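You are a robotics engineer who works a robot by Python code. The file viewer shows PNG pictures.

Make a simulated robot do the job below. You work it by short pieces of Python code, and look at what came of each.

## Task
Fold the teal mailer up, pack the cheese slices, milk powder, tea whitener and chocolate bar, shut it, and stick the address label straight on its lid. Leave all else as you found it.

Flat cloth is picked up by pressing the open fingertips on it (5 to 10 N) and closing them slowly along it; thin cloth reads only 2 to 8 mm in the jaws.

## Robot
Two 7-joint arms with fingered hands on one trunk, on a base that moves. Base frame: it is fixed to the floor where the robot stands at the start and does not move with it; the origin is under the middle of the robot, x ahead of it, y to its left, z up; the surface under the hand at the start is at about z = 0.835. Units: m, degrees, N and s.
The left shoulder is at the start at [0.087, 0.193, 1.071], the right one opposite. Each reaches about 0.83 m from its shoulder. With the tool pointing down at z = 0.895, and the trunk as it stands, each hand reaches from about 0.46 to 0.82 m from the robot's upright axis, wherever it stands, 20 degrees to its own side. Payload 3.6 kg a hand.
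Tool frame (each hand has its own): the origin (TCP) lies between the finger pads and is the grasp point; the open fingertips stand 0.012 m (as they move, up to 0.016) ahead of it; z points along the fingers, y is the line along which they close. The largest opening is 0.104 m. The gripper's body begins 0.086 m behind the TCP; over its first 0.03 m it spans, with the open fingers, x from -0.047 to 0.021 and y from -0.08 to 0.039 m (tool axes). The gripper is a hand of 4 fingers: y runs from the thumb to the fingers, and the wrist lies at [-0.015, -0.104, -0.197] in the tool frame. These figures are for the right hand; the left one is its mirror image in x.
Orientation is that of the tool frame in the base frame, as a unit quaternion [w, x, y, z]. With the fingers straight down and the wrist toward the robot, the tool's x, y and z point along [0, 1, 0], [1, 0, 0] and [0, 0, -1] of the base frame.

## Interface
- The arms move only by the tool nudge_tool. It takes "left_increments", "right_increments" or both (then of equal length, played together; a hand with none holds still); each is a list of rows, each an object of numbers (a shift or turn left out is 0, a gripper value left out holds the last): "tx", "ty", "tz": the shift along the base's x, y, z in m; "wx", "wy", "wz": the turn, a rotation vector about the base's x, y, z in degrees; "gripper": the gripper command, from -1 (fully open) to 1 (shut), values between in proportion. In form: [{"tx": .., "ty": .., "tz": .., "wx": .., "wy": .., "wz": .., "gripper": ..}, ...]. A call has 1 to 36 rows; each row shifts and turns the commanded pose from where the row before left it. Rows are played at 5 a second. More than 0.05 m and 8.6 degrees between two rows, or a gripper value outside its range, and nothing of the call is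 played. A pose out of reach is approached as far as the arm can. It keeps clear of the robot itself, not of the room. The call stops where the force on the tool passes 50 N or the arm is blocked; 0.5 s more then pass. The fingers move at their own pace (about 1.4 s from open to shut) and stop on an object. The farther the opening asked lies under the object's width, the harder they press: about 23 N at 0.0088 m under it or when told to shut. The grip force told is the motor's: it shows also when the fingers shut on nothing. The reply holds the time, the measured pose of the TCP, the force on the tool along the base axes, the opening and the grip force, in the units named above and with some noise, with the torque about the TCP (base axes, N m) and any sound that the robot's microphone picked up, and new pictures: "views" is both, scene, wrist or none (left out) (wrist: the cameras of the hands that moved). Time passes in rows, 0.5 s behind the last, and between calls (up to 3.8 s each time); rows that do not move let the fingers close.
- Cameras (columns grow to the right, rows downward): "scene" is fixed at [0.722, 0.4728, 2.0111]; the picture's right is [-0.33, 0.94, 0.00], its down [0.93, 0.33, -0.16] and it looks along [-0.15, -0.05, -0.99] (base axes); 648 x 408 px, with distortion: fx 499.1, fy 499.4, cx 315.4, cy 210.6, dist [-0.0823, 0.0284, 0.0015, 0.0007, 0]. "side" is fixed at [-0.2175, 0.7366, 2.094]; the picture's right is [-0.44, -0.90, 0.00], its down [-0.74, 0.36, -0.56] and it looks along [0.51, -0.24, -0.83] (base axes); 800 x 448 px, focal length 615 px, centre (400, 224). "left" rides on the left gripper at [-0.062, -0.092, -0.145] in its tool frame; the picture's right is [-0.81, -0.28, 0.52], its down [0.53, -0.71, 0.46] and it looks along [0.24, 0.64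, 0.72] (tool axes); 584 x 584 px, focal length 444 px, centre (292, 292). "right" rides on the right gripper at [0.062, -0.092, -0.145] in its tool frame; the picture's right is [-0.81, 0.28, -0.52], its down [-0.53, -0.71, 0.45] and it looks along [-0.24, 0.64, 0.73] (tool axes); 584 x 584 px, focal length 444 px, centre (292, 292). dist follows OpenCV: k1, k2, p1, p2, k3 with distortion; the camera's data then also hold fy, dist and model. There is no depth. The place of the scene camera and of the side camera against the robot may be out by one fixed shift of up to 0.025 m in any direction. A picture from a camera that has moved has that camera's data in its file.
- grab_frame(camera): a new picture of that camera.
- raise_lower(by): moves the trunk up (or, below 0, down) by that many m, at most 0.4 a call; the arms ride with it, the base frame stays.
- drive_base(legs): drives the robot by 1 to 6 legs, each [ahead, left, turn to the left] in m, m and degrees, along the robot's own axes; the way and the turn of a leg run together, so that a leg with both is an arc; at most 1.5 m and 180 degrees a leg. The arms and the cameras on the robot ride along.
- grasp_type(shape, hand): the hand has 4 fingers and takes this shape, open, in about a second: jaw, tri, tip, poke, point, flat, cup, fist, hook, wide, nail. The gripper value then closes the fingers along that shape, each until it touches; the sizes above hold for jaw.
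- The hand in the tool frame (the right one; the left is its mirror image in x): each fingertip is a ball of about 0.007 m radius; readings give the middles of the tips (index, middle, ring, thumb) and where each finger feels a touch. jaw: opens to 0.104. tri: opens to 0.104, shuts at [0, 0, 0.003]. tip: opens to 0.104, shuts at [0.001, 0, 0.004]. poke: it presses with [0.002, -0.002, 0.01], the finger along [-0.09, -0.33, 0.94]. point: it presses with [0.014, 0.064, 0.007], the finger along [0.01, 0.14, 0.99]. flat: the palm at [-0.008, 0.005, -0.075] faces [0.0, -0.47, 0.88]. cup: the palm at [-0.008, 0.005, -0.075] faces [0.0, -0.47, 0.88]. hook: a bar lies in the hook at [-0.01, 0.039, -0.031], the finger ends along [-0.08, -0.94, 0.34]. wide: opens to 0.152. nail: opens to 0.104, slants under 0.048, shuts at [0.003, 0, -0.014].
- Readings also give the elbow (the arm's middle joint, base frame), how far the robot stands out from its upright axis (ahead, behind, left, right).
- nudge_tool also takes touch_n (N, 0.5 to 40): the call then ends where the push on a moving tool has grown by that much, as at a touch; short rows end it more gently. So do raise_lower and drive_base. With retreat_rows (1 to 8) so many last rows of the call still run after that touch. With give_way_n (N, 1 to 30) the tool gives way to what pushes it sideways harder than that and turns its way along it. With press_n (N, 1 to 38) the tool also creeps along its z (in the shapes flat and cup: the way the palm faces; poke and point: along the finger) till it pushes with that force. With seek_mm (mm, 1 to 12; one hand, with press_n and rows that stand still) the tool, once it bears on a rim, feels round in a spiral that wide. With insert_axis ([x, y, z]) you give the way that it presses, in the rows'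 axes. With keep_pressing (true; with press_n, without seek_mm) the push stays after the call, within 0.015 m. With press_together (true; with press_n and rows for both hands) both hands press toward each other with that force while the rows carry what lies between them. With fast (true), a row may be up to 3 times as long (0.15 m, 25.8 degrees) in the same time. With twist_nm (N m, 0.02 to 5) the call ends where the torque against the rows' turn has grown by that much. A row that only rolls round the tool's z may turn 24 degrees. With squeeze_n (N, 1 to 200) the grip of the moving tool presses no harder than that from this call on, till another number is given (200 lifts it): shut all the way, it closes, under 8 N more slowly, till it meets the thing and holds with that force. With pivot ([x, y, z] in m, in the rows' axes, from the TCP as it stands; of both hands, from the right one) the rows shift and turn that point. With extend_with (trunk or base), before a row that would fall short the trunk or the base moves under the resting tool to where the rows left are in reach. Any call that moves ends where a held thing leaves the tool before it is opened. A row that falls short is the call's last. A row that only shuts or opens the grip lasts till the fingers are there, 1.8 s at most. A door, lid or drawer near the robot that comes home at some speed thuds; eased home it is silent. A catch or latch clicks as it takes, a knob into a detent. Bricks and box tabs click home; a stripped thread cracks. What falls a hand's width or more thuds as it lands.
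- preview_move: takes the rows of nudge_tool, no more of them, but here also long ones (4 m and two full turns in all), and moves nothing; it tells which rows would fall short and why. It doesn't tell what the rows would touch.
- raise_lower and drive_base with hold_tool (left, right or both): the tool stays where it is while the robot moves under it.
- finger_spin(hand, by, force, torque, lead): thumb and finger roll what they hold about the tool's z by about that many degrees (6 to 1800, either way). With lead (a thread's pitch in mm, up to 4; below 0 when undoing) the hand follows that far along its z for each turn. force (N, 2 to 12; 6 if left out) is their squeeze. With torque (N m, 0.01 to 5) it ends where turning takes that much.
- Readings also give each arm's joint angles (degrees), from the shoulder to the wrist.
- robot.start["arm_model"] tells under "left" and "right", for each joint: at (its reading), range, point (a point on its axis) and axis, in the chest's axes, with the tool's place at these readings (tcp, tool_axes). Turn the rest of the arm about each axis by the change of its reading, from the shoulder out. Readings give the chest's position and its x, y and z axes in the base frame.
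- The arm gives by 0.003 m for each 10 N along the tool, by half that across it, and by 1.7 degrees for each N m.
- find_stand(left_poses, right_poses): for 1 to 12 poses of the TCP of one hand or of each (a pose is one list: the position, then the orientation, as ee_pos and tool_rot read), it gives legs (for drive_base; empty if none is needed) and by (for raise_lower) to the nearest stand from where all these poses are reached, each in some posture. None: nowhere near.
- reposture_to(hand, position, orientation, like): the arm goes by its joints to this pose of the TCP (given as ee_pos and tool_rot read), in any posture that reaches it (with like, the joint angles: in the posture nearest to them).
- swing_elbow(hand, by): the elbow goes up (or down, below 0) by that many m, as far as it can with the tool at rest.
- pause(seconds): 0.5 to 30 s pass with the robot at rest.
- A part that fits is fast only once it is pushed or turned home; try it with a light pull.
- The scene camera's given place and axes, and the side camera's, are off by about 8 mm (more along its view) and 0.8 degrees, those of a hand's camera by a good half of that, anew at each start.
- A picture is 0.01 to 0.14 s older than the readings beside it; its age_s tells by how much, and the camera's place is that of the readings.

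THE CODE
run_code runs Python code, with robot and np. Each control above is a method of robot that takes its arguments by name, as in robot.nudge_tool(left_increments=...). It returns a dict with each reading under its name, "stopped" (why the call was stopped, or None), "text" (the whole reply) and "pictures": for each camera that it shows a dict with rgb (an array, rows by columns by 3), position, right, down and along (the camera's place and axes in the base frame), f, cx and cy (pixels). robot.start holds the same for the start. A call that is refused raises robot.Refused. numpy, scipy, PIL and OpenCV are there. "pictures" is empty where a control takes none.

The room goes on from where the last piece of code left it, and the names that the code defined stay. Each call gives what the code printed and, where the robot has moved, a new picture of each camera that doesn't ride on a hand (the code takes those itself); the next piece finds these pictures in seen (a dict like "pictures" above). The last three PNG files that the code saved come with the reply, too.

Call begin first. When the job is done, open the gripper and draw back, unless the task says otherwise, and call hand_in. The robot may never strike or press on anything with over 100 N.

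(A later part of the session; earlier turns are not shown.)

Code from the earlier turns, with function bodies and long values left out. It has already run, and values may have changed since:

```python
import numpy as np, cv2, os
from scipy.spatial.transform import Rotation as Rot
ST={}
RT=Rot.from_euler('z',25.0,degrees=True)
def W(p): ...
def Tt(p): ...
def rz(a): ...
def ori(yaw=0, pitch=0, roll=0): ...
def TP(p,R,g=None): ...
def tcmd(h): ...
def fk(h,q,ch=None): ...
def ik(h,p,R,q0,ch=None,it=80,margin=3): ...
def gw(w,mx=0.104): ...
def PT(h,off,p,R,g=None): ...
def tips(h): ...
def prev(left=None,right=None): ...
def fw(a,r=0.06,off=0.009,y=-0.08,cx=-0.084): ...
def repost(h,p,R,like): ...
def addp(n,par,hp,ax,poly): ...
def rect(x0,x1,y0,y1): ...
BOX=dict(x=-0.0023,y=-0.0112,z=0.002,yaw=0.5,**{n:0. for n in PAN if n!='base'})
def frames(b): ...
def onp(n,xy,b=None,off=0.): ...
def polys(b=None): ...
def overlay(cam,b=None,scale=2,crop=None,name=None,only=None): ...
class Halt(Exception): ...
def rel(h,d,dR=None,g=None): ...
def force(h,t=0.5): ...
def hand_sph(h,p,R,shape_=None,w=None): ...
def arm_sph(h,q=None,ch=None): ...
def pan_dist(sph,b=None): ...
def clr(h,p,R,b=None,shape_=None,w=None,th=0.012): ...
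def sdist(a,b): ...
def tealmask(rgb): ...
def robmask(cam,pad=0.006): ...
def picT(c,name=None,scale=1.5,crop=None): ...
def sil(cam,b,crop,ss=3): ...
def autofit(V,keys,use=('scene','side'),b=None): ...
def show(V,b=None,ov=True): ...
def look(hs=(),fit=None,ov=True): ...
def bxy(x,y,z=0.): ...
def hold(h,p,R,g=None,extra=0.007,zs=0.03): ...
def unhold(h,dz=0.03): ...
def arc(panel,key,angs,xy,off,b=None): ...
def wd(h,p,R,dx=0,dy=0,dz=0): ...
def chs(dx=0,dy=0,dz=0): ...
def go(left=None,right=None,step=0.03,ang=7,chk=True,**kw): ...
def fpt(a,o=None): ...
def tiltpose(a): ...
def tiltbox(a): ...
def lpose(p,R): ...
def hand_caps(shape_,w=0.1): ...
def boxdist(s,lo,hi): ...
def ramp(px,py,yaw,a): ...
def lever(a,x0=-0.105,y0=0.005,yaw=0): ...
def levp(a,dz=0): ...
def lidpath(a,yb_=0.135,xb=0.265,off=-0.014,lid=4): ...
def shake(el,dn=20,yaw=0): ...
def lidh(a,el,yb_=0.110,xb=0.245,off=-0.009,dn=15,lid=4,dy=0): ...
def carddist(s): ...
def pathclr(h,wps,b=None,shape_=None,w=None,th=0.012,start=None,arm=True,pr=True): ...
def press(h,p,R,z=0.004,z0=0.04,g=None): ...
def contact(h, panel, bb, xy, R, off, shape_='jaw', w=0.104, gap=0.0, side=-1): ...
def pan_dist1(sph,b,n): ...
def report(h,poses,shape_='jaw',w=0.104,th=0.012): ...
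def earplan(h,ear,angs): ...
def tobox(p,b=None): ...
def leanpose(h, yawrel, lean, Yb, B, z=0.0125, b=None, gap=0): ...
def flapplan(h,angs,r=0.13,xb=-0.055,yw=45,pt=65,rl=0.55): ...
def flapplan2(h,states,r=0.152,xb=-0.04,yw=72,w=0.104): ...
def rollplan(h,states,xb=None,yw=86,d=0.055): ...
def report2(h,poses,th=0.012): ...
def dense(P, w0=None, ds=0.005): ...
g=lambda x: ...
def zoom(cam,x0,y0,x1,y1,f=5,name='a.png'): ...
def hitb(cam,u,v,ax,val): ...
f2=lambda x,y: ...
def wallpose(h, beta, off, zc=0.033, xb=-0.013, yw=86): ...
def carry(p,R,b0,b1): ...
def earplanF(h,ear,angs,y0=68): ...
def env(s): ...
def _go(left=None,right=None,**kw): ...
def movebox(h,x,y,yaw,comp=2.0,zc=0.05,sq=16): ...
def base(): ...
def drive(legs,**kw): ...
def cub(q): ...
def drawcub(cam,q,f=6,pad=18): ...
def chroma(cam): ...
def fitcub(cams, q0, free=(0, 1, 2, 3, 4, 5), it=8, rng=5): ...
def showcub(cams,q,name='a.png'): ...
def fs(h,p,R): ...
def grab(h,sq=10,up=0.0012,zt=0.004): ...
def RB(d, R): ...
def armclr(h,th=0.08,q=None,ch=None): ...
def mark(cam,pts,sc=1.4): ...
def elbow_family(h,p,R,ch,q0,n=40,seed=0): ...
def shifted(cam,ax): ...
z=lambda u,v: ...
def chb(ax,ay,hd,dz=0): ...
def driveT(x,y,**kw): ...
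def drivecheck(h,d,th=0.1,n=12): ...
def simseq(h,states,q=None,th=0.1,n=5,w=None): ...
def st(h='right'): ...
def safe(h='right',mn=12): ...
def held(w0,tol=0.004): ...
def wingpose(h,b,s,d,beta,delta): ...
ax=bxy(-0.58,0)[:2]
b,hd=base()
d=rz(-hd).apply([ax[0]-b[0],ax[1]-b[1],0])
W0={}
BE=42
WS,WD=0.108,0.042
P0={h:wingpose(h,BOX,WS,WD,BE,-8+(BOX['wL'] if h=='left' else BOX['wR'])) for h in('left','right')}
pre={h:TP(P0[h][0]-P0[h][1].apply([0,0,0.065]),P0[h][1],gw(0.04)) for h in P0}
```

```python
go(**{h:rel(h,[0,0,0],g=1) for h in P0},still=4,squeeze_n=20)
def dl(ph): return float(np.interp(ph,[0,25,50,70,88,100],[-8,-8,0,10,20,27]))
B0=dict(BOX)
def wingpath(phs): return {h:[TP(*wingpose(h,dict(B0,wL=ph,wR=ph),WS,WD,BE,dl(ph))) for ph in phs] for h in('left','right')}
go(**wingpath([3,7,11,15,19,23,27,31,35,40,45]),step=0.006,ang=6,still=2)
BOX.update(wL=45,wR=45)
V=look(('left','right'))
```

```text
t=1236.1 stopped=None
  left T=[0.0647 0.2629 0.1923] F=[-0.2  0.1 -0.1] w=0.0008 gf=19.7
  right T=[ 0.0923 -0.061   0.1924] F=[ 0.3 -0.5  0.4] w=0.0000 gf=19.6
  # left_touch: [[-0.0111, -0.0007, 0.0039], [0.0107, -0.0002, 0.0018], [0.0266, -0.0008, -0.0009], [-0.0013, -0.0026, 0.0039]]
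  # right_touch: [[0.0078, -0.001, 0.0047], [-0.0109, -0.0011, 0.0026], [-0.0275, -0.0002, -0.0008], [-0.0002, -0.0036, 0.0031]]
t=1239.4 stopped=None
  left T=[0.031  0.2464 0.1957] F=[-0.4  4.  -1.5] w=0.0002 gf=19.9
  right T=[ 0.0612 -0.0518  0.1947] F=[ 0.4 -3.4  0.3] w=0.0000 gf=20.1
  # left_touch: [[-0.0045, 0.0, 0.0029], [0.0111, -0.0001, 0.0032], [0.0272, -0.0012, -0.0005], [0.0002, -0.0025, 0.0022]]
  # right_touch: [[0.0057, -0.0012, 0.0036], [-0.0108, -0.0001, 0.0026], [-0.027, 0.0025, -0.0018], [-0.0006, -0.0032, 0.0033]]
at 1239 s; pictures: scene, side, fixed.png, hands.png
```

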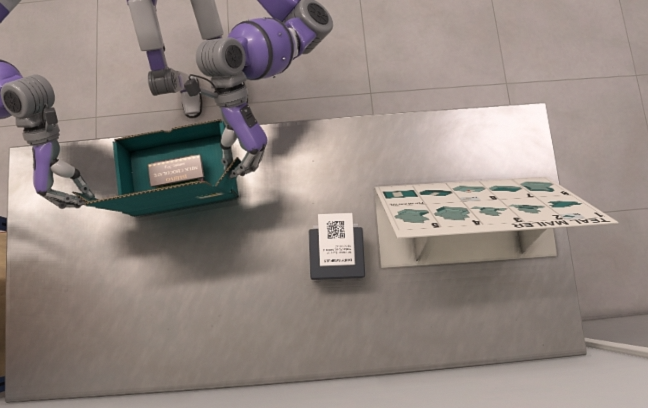

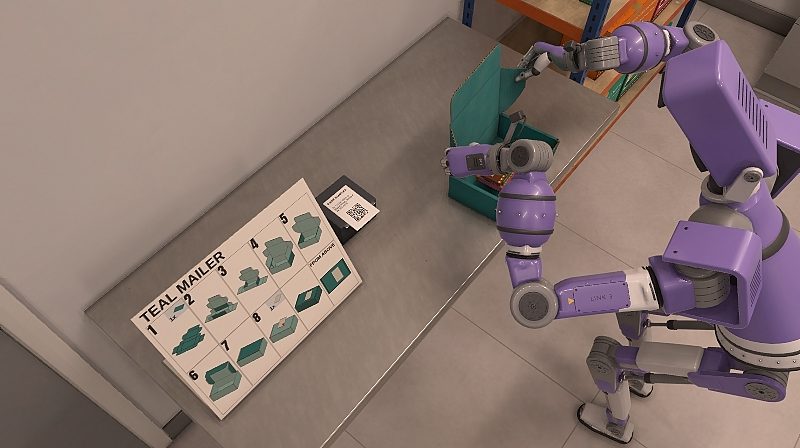

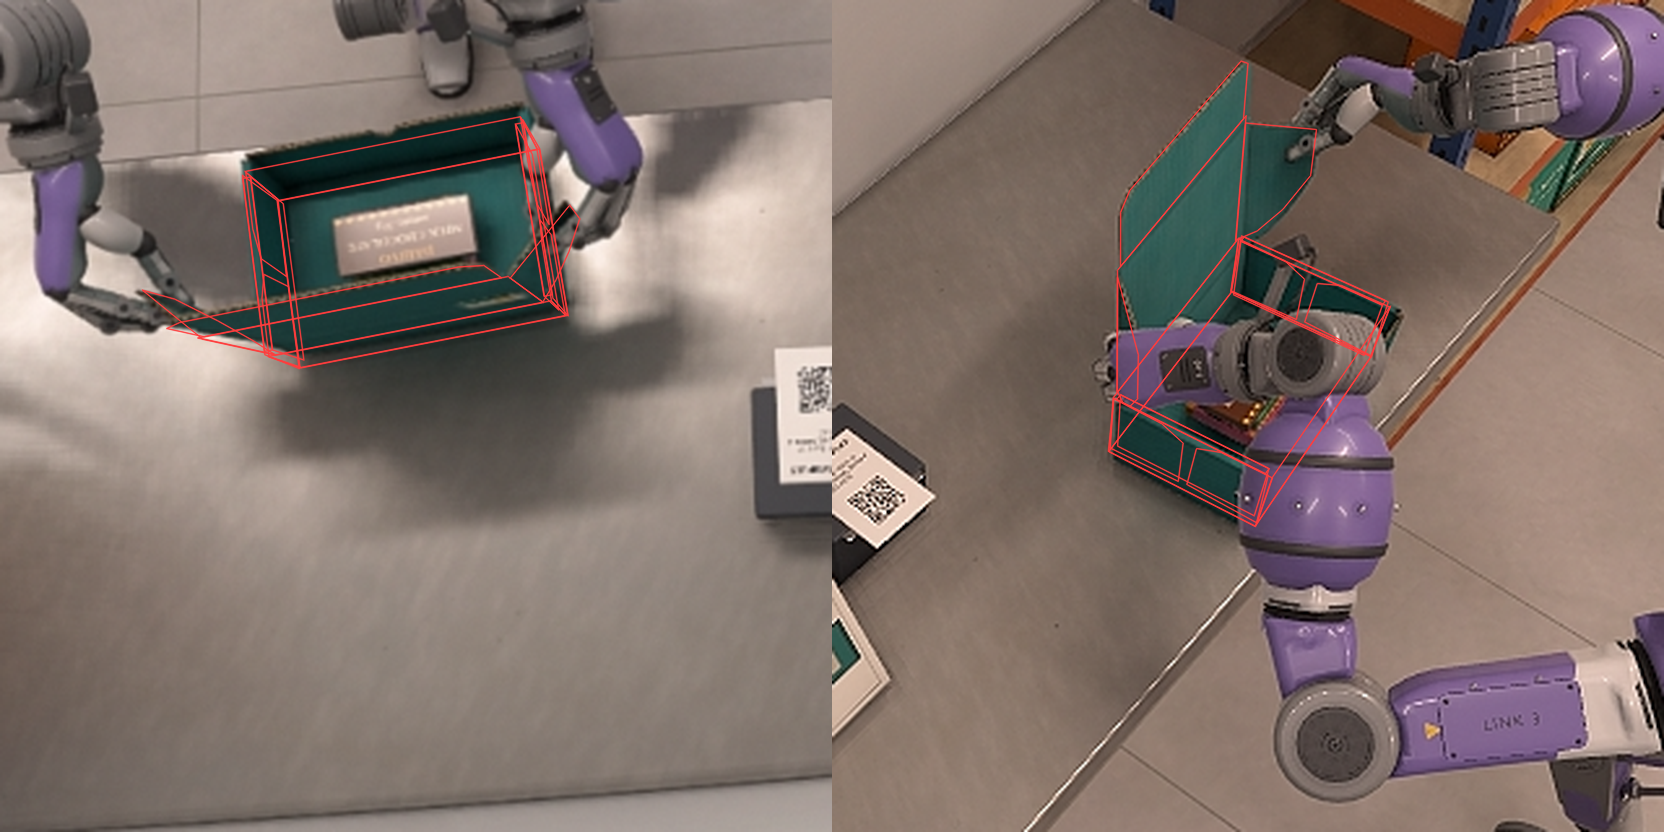

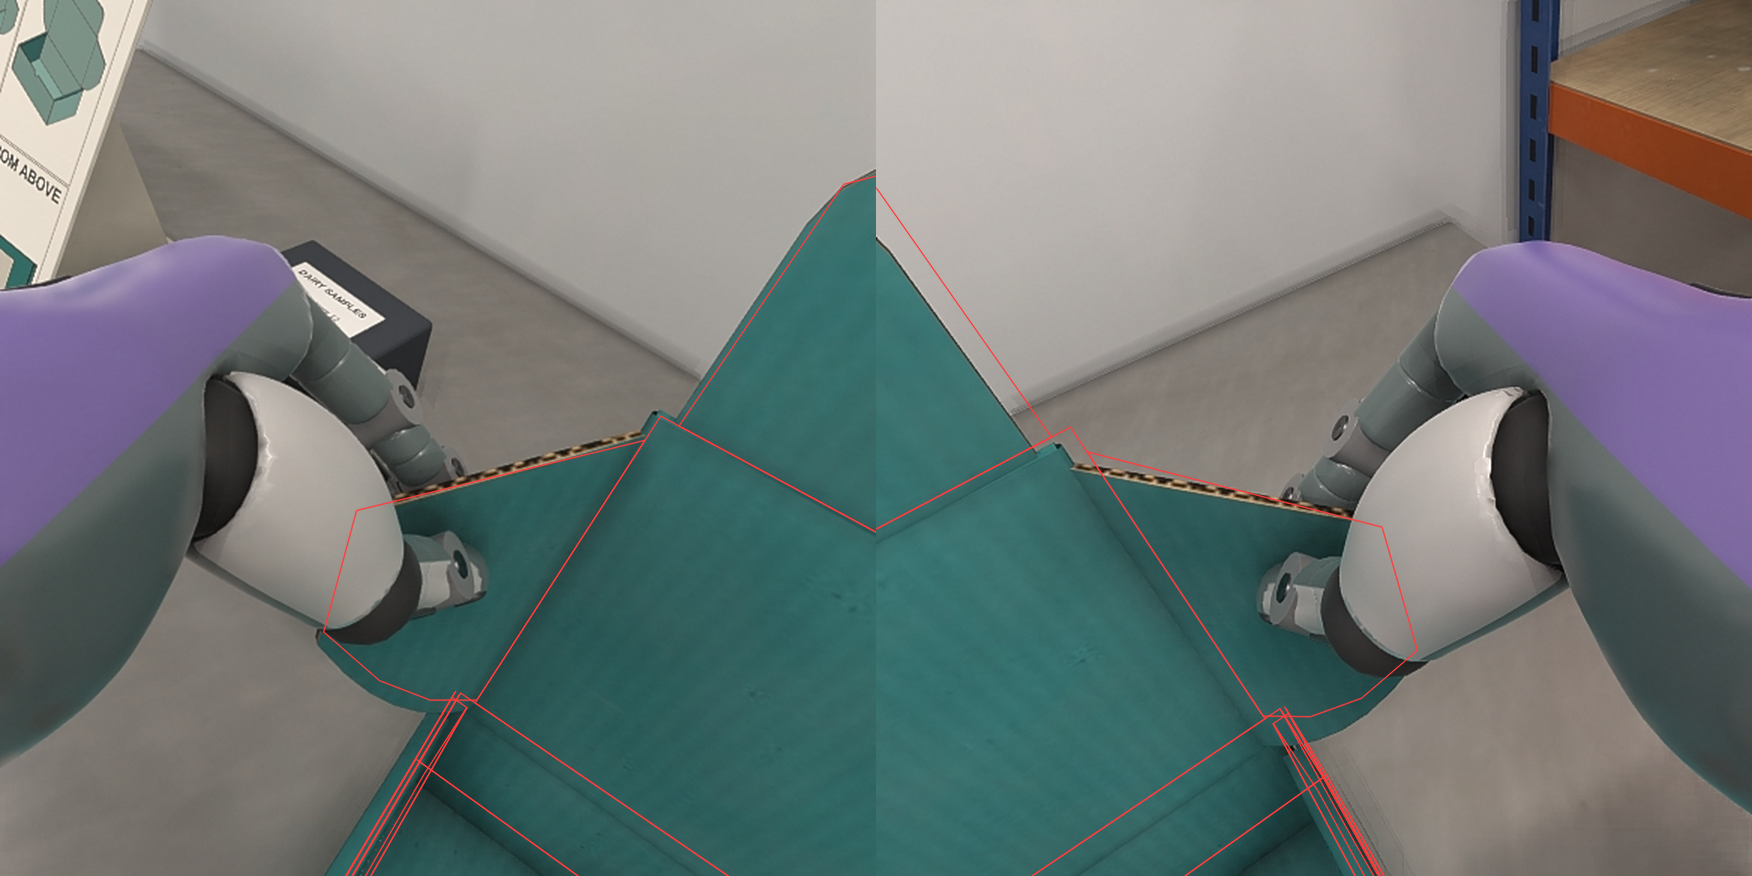

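```python
BOX.update(autofit(V,['x','y','yaw','lid','wL','wR'],use=('scene','side','left','right')))
W=None if False else W
wp=wingpath([50,55,60,65,70,75,80,85,90]);prev(**wp)
go(**wp,step=0.006,ang=6,still=2)
BOX.update(wL=90,wR=90)
V=look(('left','right'),fit=['x','y','yaw','lid','wL','wR'])
print(ST['left_joint angles'],ST['right_joint angles'])
```

```text
{'x': -0.0246, 'y': 0.0971, 'yaw': 4.1278, 'lid': -3.506, 'wL': 47.2342, 'wR': 31.6459}
every row is in reach
  !! right off by [-0.0013 -0.0035  0.0011], 0.9 deg
t=1241.7 stopped=None
  left T=[0.0195 0.218  0.1947] F=[-0.8  6.4 -2.1] w=0.0012 gf=20.3
  right T=[ 0.0436 -0.0246  0.1973] F=[-0.1 -6.2  0.7] w=0.0000 gf=20.1
  # left_touch: [[-0.0065, 0.001, 0.0046], [0.0118, 0.0021, 0.0071], [0.0275, 0.0017, 0.0003], [-0.0021, -0.0026, 0.0006]]
  # right_touch: [[0.0059, -0.0013, 0.005], [-0.0128, 0.0013, 0.0075], [-0.0273, -0.0003, 0.0006], [0.0011, -0.0052, 0.0016]]
{'x': -0.0224, 'y': 0.0918, 'yaw': 6.4588, 'lid': -4.97, 'wL': 90.0033, 'wR': 84.5794}
[111.0, 27.9, -53.8, 106.1, 34.0, -115.9, 142.9] [127.6, 35.5, -75.4, 106.8, 50.0, -105.3, 156.8]
at 1242 s; pictures: scene, side, fixed.png, hands.png
```

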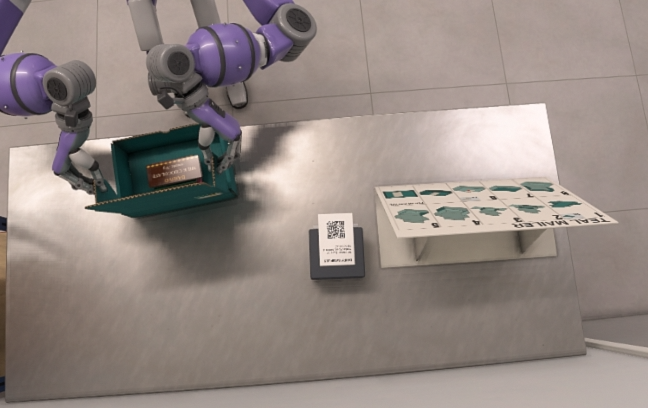

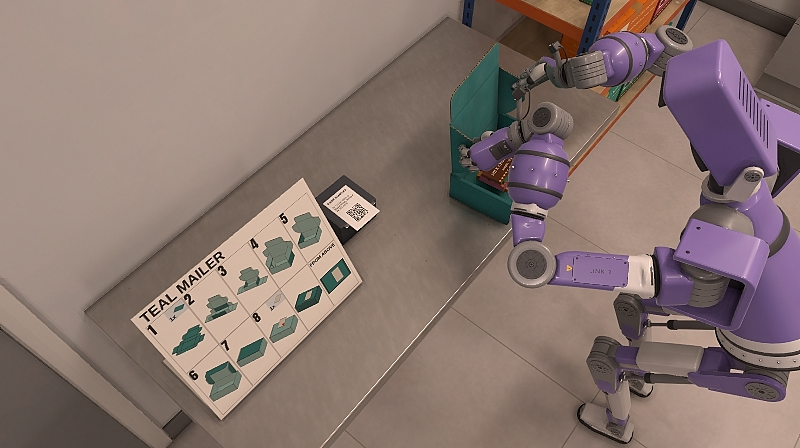

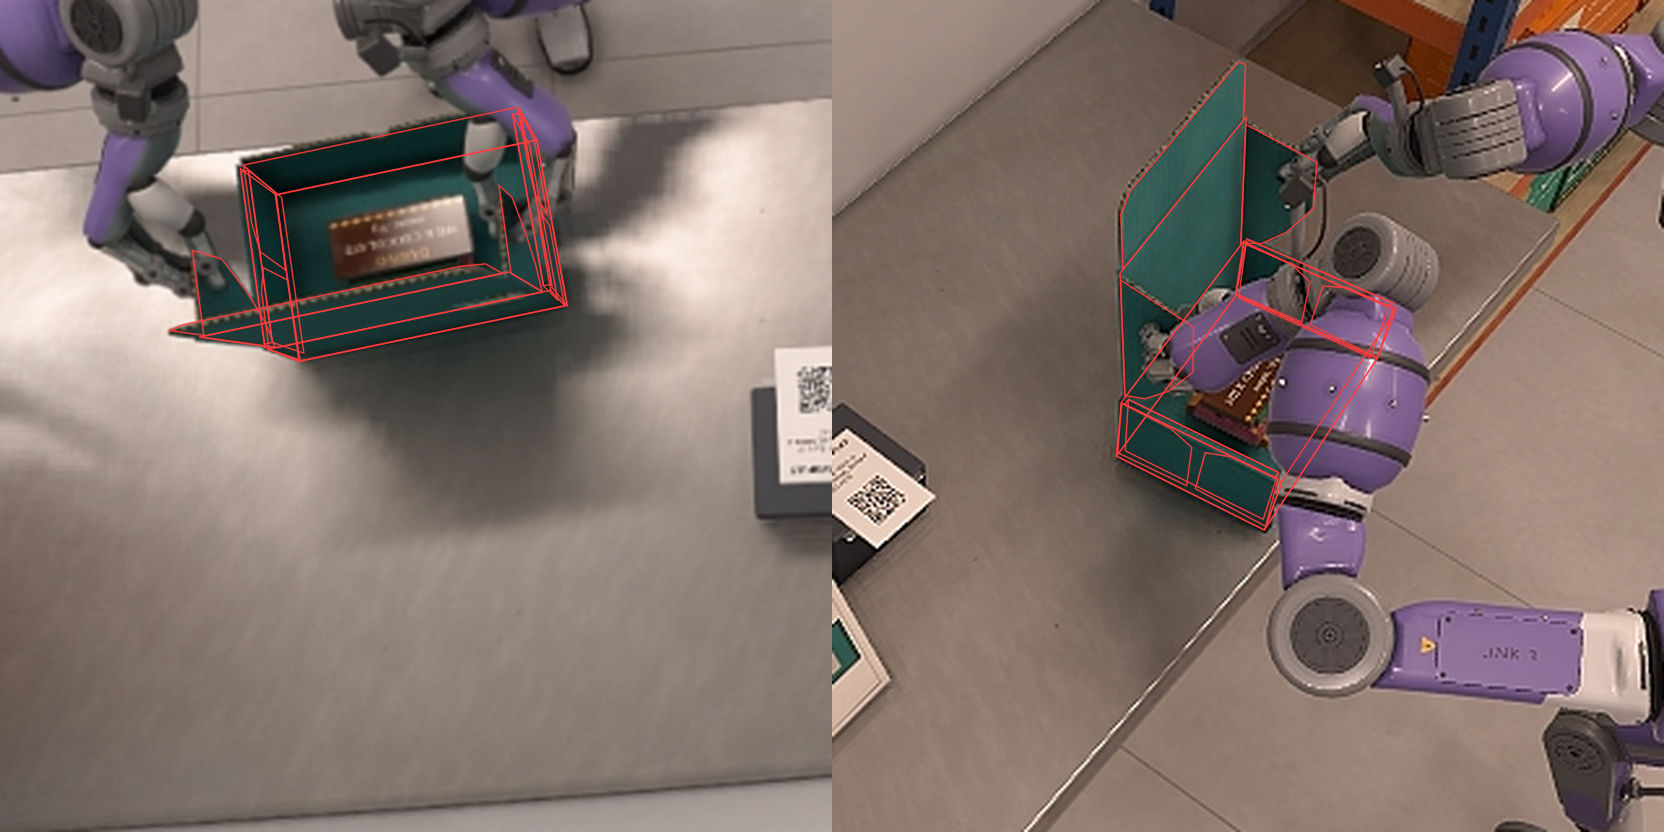

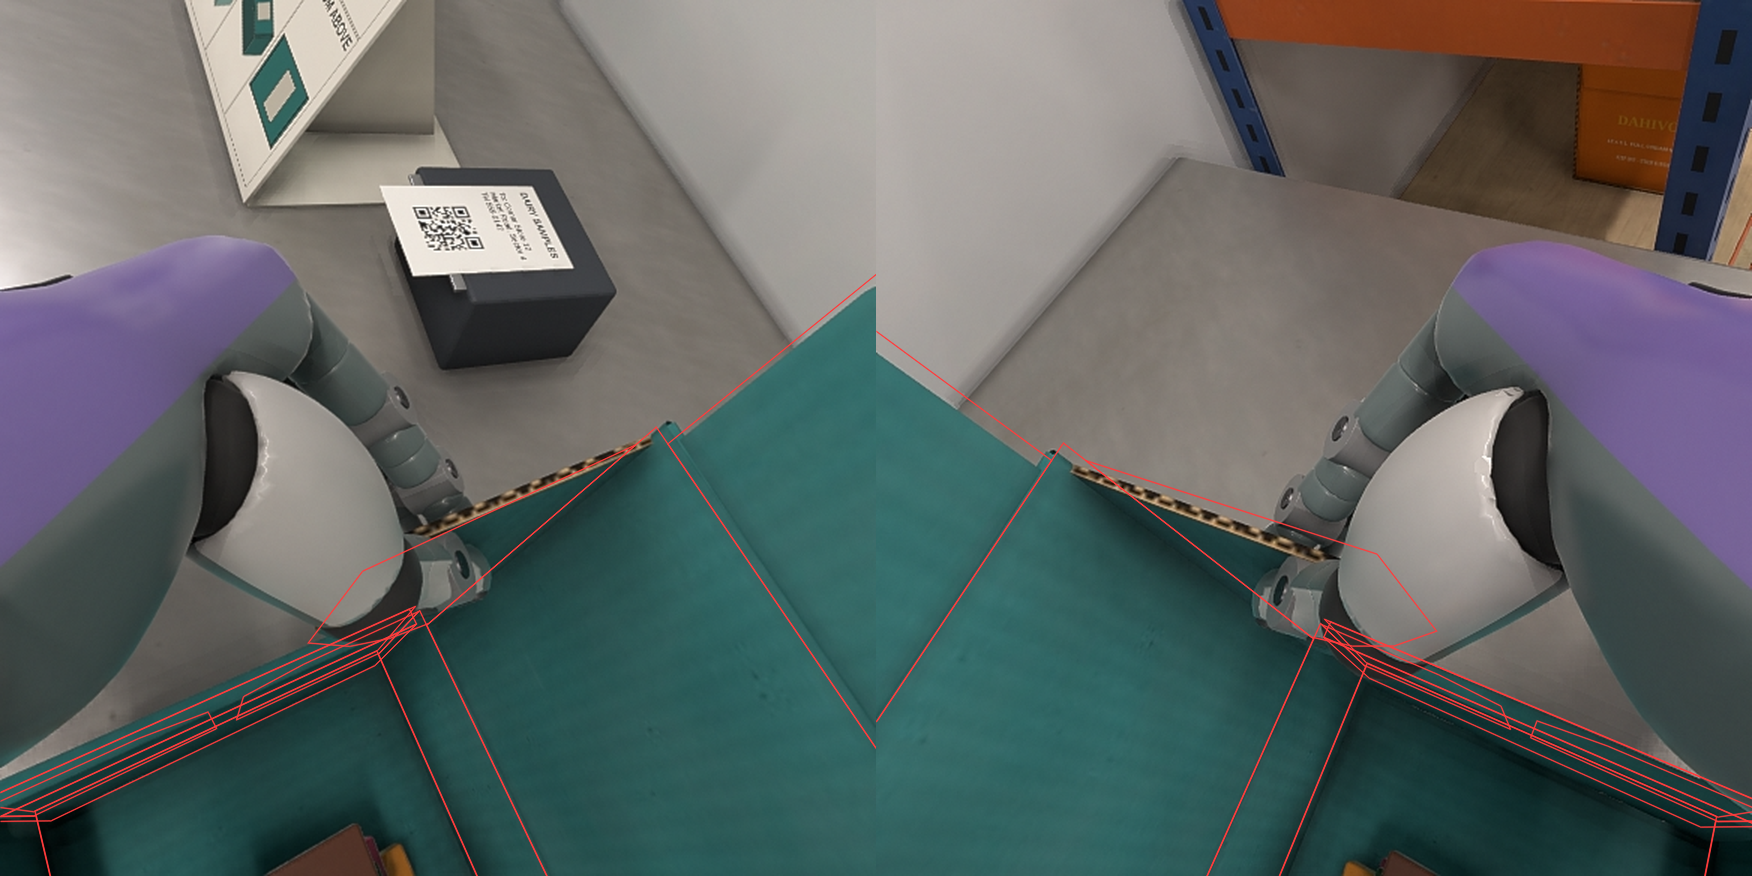

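```python
go(**{h:rel(h,[0,0,0],g=gw(0.02)) for h in P0},still=2,quiet=True,squeeze_n=200)
go(**{h:TP(*wingpose(h,dict(B0,wL=75,wR=75),WS,WD,BE,10),gw(0.045)) for h in P0},step=0.004,ang=5,still=1)
ww={}
for h in P0:
    p,R=wingpose(h,dict(B0,wL=68,wR=68),WS,WD,BE,8);sg=1 if h=='left' else -1
    ww[h]=[TP(p-R.apply([0,0,0.06]),R),TP(bxy(-0.11,sg*0.24,0.22),rz(BOX['yaw'])*ori(-sg*20,20))]
    pathclr(h,ww[h],b=dict(BOX,wL=65,wR=65),th=0.03,w=0.045)
go(**ww,step=0.015,quiet=True)
BOX.update(wL=65,wR=65)
V=look(('left','right'));BOX.update(autofit(V,['x','y','yaw','lid','wL','wR','tuck'],use=('scene','side','left','right')));show(V)
```

```text
t=1244.6 stopped=None
  left T=[0.0211 0.2258 0.1944] F=[-0.2  0.4  0.1] w=0.0459 gf=0.0
  right T=[ 0.0478 -0.0319  0.196 ] F=[-0.3 -0.5  0. ] w=0.0448 gf=0.1
left [{'wL': 14}, {'wL': 28}]
right [{'wR': 13}, {}]
{'x': -0.0223, 'y': 0.0906, 'yaw': 6.8688, 'lid': -2.9704, 'wL': 58.299, 'wR': 57.8882, 'tuck': 0.2199}
at 1249 s; pictures: scene, side, fixed.png, hands.png
```

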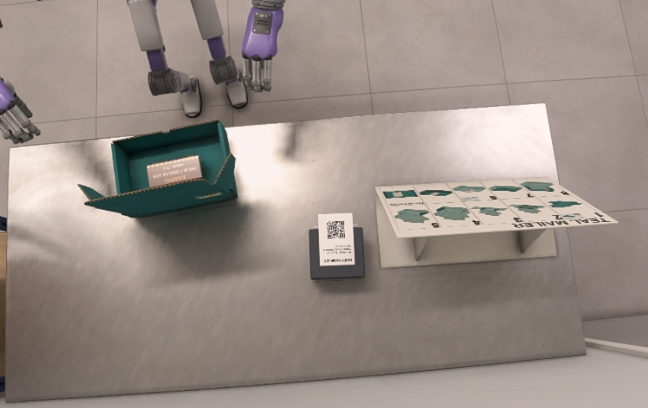

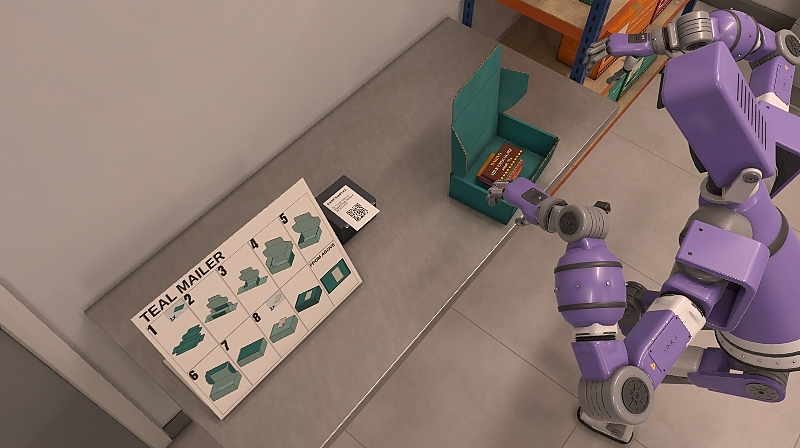

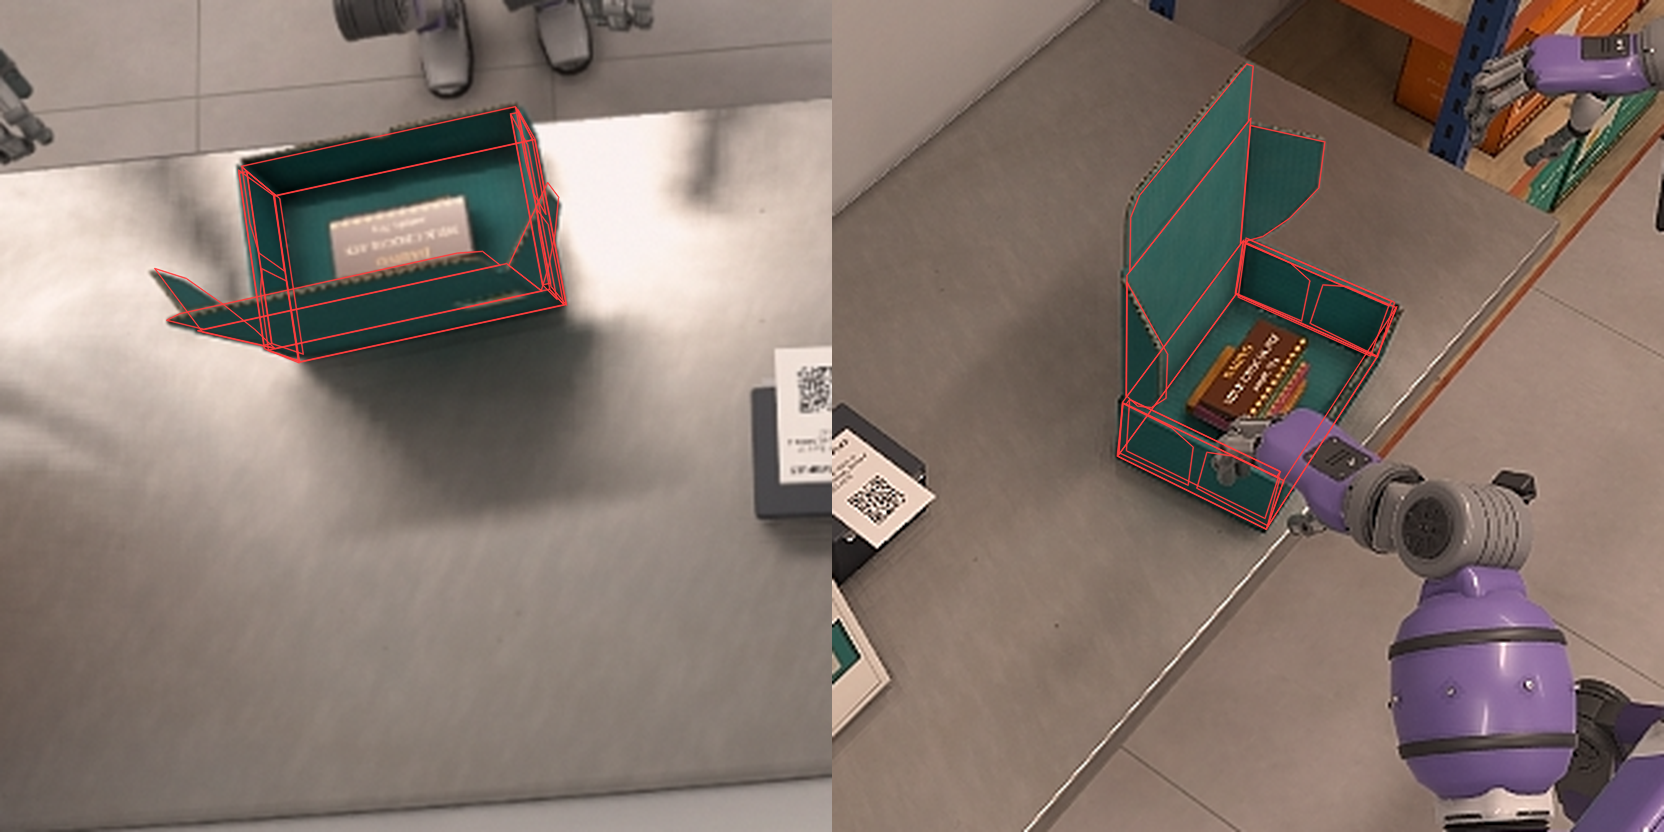

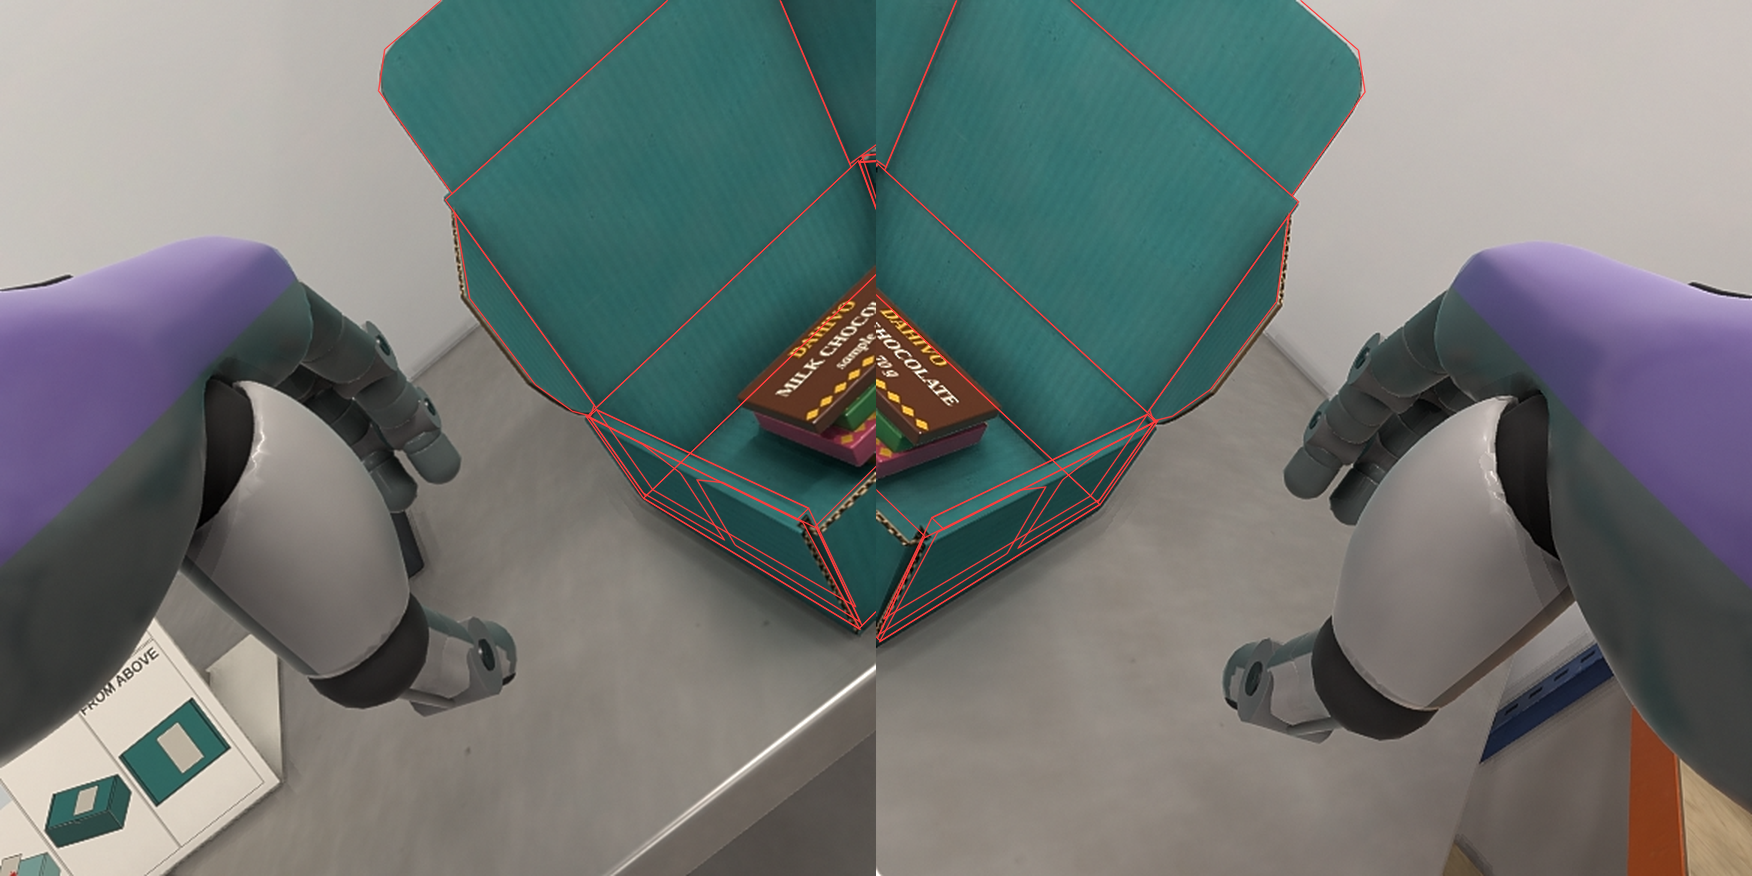

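```python
def tuckpose(b,t,delta,yb=0.005):
    R,tt=frames(b)['tuck'];u=R[:,0];n=-R[:,2];de=np.radians(delta)
    z0=-u;z=z0*np.cos(de)-n*np.sin(de);y=n*np.cos(de)+z0*np.sin(de)
    return onp('tuck',(0.3225+t,yb),b)-0.0035*z,Rot.from_matrix(np.stack([np.cross(y,z),y,z],1))
def dt(ph): return float(np.interp(ph,[0,30,60,90,110],[-12,-12,-3,6,12]))
q=ST['right_joint angles']
for ph in(0,20,40,60,80,95,110):
    bb=dict(BOX,tuck=ph);p,R=tuckpose(bb,0.05,dt(ph));q,e=ik('right',p,R,q);pts=fk('right',q)[2]
    print(ph,round(e,4),q.round(0),'wr',pts[5].round(2),'el',pts[3].round(2),wd('right',p,R)[0],clr('right',p,R,bb,'jaw',0.002,0.04),armclr('right',0.06,q=q))
p,R=tuckpose(BOX,0.05,dt(0))
wl=[TP(bxy(-0.2,0.33,0.16),rz(BOX['yaw'])*ori(-25,10))]
wr=[TP(bxy(-0.08,-0.15,0.33),rz(BOX['yaw'])*ori(10,20),gw(0.04)),TP(p-R.apply([0,0,0.055]),R)]
pathclr('right',wr+[TP(p,R)],th=0.04,w=0.04)
prev(right=wr+[TP(p,R)]+[TP(*tuckpose(dict(BOX,tuck=ph),0.05,dt(ph))) for ph in(20,40,60,80,95,110)])
```

```text
0 0.0001 [143.   9. -72.  61.  61. -88.  48.] wr [-0.05  0.08  0.48] el [-0.19 -0.14  0.34] 0.547 {'tuck': -2} {}
20 0.0001 [138.  19. -74.  91.  43. -86.  66.] wr [-0.12  0.07  0.42] el [-0.19 -0.19  0.32] 0.462 {'tuck': -2} {}
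40 0.0001 [132.  24. -78. 108.  21. -88.  77.] wr [-0.17  0.06  0.35] el [-0.18 -0.22  0.29] 0.401 {'tuck': -2} {}
60 0.0 [ 96.  13. -50. 116. -17. -85.  51.] wr [-0.19  0.06  0.29] el [-0.2  -0.17  0.11] 0.367 {'tuck': -2} {}
80 0.0 [ 82.  12. -49. 118. -40. -69.  54.] wr [-0.2   0.06  0.22] el [-0.24 -0.17  0.04] 0.36 {'tuck': -2} {}
95 0.0 [ 77.  14. -52. 114. -58. -60.  68.] wr [-0.19  0.06  0.16] el [-0.26 -0.18  0.02] 0.375 {'tuck': -2} {'F': 52}
110 0.0 [ 74.  15. -55. 107. -79. -56.  86.] wr [-0.17  0.06  0.11] el [-0.27 -0.19  0.01] 0.405 {'F': 16, 'lid': 38, 'tuck': -2} {'F': 16, 'eFR': 46, 'sR': 50, 'tR': 50, 'iR': 50}
right [{}, {'tuck': 23}, {'tuck': 13}]
every row is in reach
at 1249 s; pictures: scene, side
```

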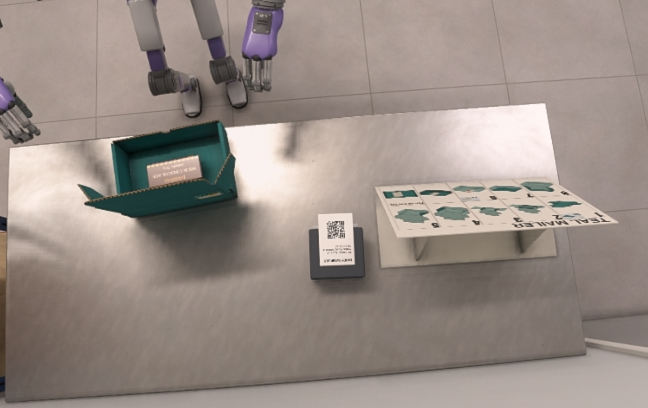

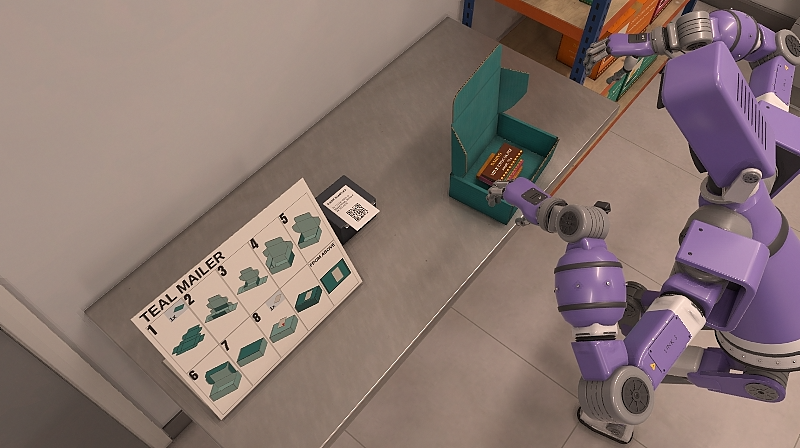

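```python
def dt(ph): return float(np.interp(ph,[0,30,60,90,110],[-12,-12,-1,12,21]))
go(left=wl,right=wr,step=0.025,quiet=True);st()
go(right=TP(p,R),step=0.012,quiet=True)
go(right=rel('right',[0,0,0],g=1),still=4,squeeze_n=200)
B0=dict(BOX)
def tuckpath(phs): return [TP(*tuckpose(dict(B0,tuck=ph),0.05,dt(ph))) for ph in phs]
go(right=tuckpath(np.arange(4,56,4)),step=0.006,ang=6,still=2);st()
BOX.update(tuck=52)
V=look(('left','right'));BOX.update(autofit(V,['x','y','yaw','lid','tuck'],use=('scene','side','left')));show(V)
```

```text
[0.066 0.108 0.349] [152.   5. -76.  51.  69. -89.  44.] elbow [-0.212 -0.119  0.384] {'h_tuck': 27}
t=1257.4 stopped=None
  right T=[0.0737 0.1088 0.2955] F=[ 0.  -0.2  0.1] w=0.0000 gf=22.8
  # right_touch: [[0.0031, 0.0001, 0.0032], [-0.0114, -0.0001, 0.0021], [-0.0276, -0.0005, -0.0011], [-0.0003, -0.0028, 0.0027]]
  !! right off by [-0.0043 -0.0001  0.0071], 0.3 deg
t=1260.7 stopped=None
  right T=[0.0288 0.1023 0.2855] F=[-2.1 -2.8 11.1] w=0.0006 gf=23.2
  # right_touch: [[0.0061, 0.0016, 0.002], [-0.0093, 0.0008, 0.0014], [-0.0287, 0.0011, -0.0011], [-0.0002, -0.003, 0.0022]]
   [0.029 0.102 0.286] [141.  26. -92. 114.  18. -87.  91.] elbow [-0.193 -0.226  0.321] {'h_lid': 50, 'h_tuck': 32}
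{'x': -0.0209, 'y': 0.0918, 'yaw': 4.669, 'lid': 5.949, 'tuck': 20.2773}
at 1261 s; pictures: scene, side, fixed.png, hands.png
```

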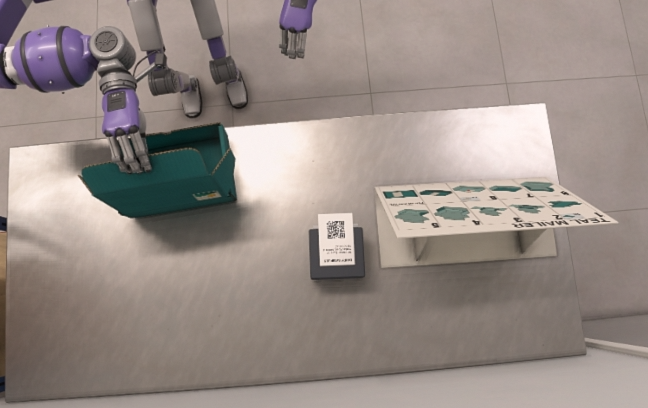

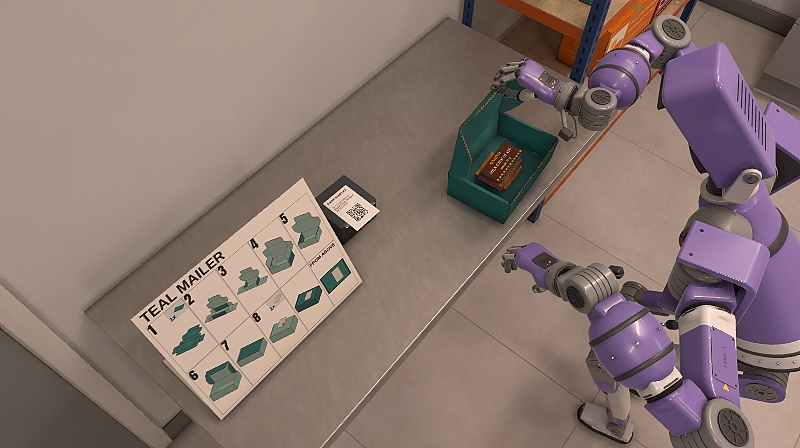

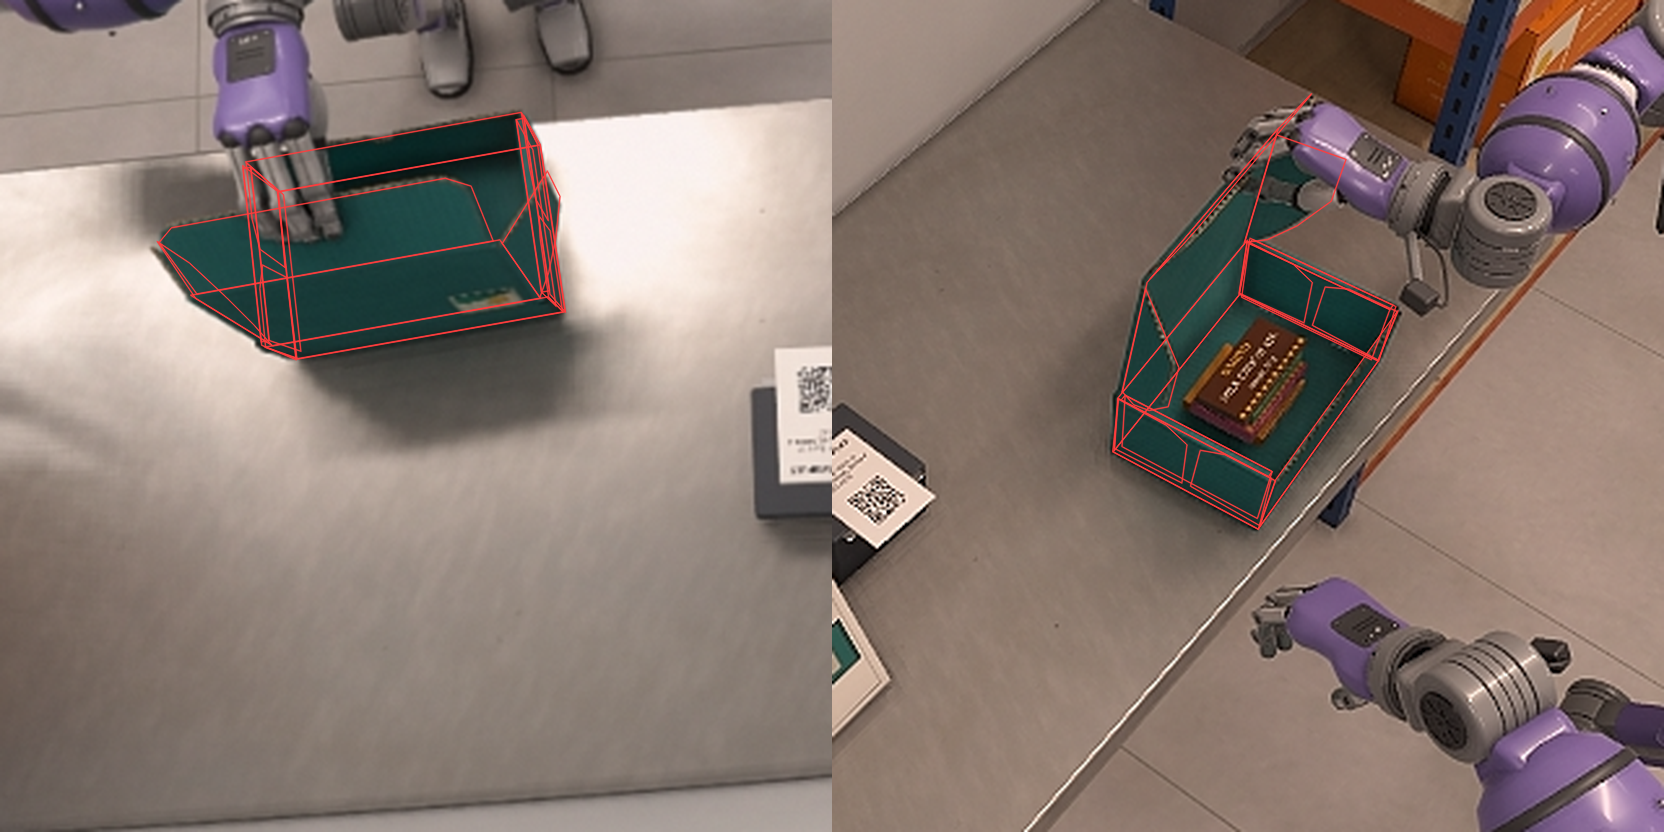

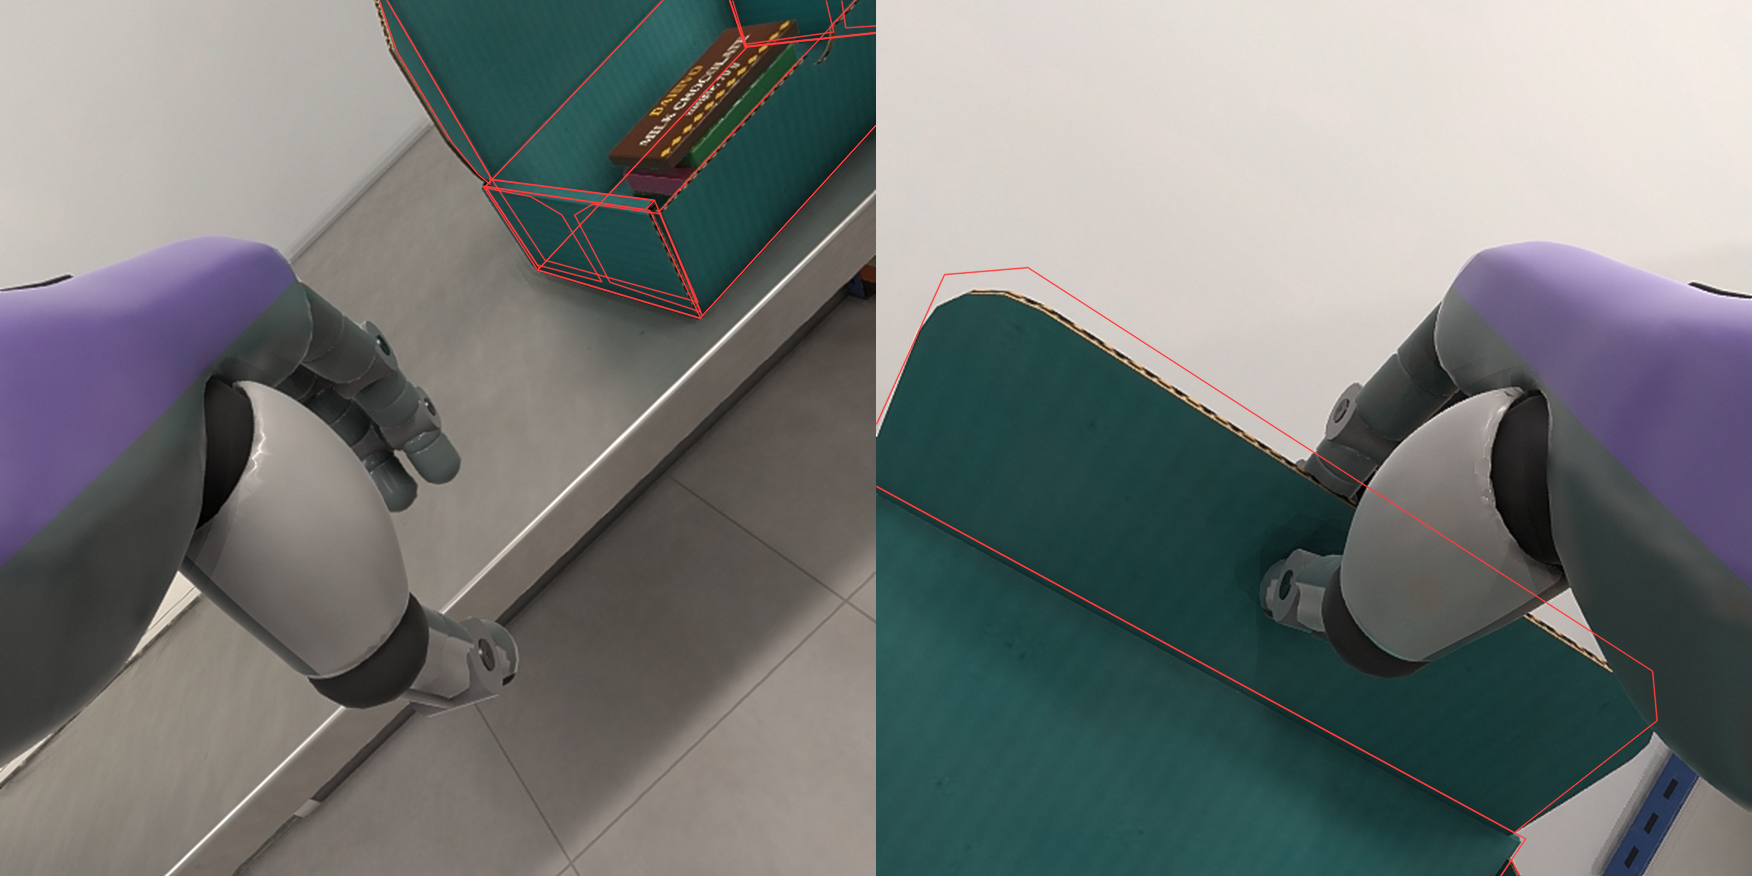

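```python
BOX.update(autofit(V,['x','y','yaw','B','lid','tuck'],use=('scene','side','left','right')))
def onpanel(n,p,b=None):
    R,t=frames(b or BOX)[n];return ((np.array(p)-t)@R)
tp=tips('right');print(onpanel('tuck',tp).round(4)-[0.3225,0,0])
tt=float(onpanel('tuck',(tp[0]+tp[3])/2)[0]-0.3225);print(tt)
B0=dict(BOX,lid=0)
def tuckpath(phs,t): return [TP(*tuckpose(dict(B0,tuck=ph),t,dt(ph))) for ph in phs]
for ph in(50,60,70): print(Tt(tuckpath([ph],tt)[0][0]).round(4))
print(tcmd('right')[0])
```

```text
{'x': -0.0209, 'y': 0.0899, 'yaw': 4.498, 'B': 81.7931, 'lid': 14.8363, 'tuck': 26.8518}
[[ 0.0488  0.0143 -0.0103]
 [ 0.049  -0.0016 -0.0102]
 [ 0.0519 -0.0197 -0.0112]
 [ 0.0463  0.0085  0.0022]]
0.04753382823037622
[0.0601 0.1013 0.2784]
[0.0542 0.1008 0.272 ]
[0.0495 0.1005 0.2648]
[0.03312409 0.10235948 0.27842653]
at 1261 s; pictures: none, as the robot has not moved
```

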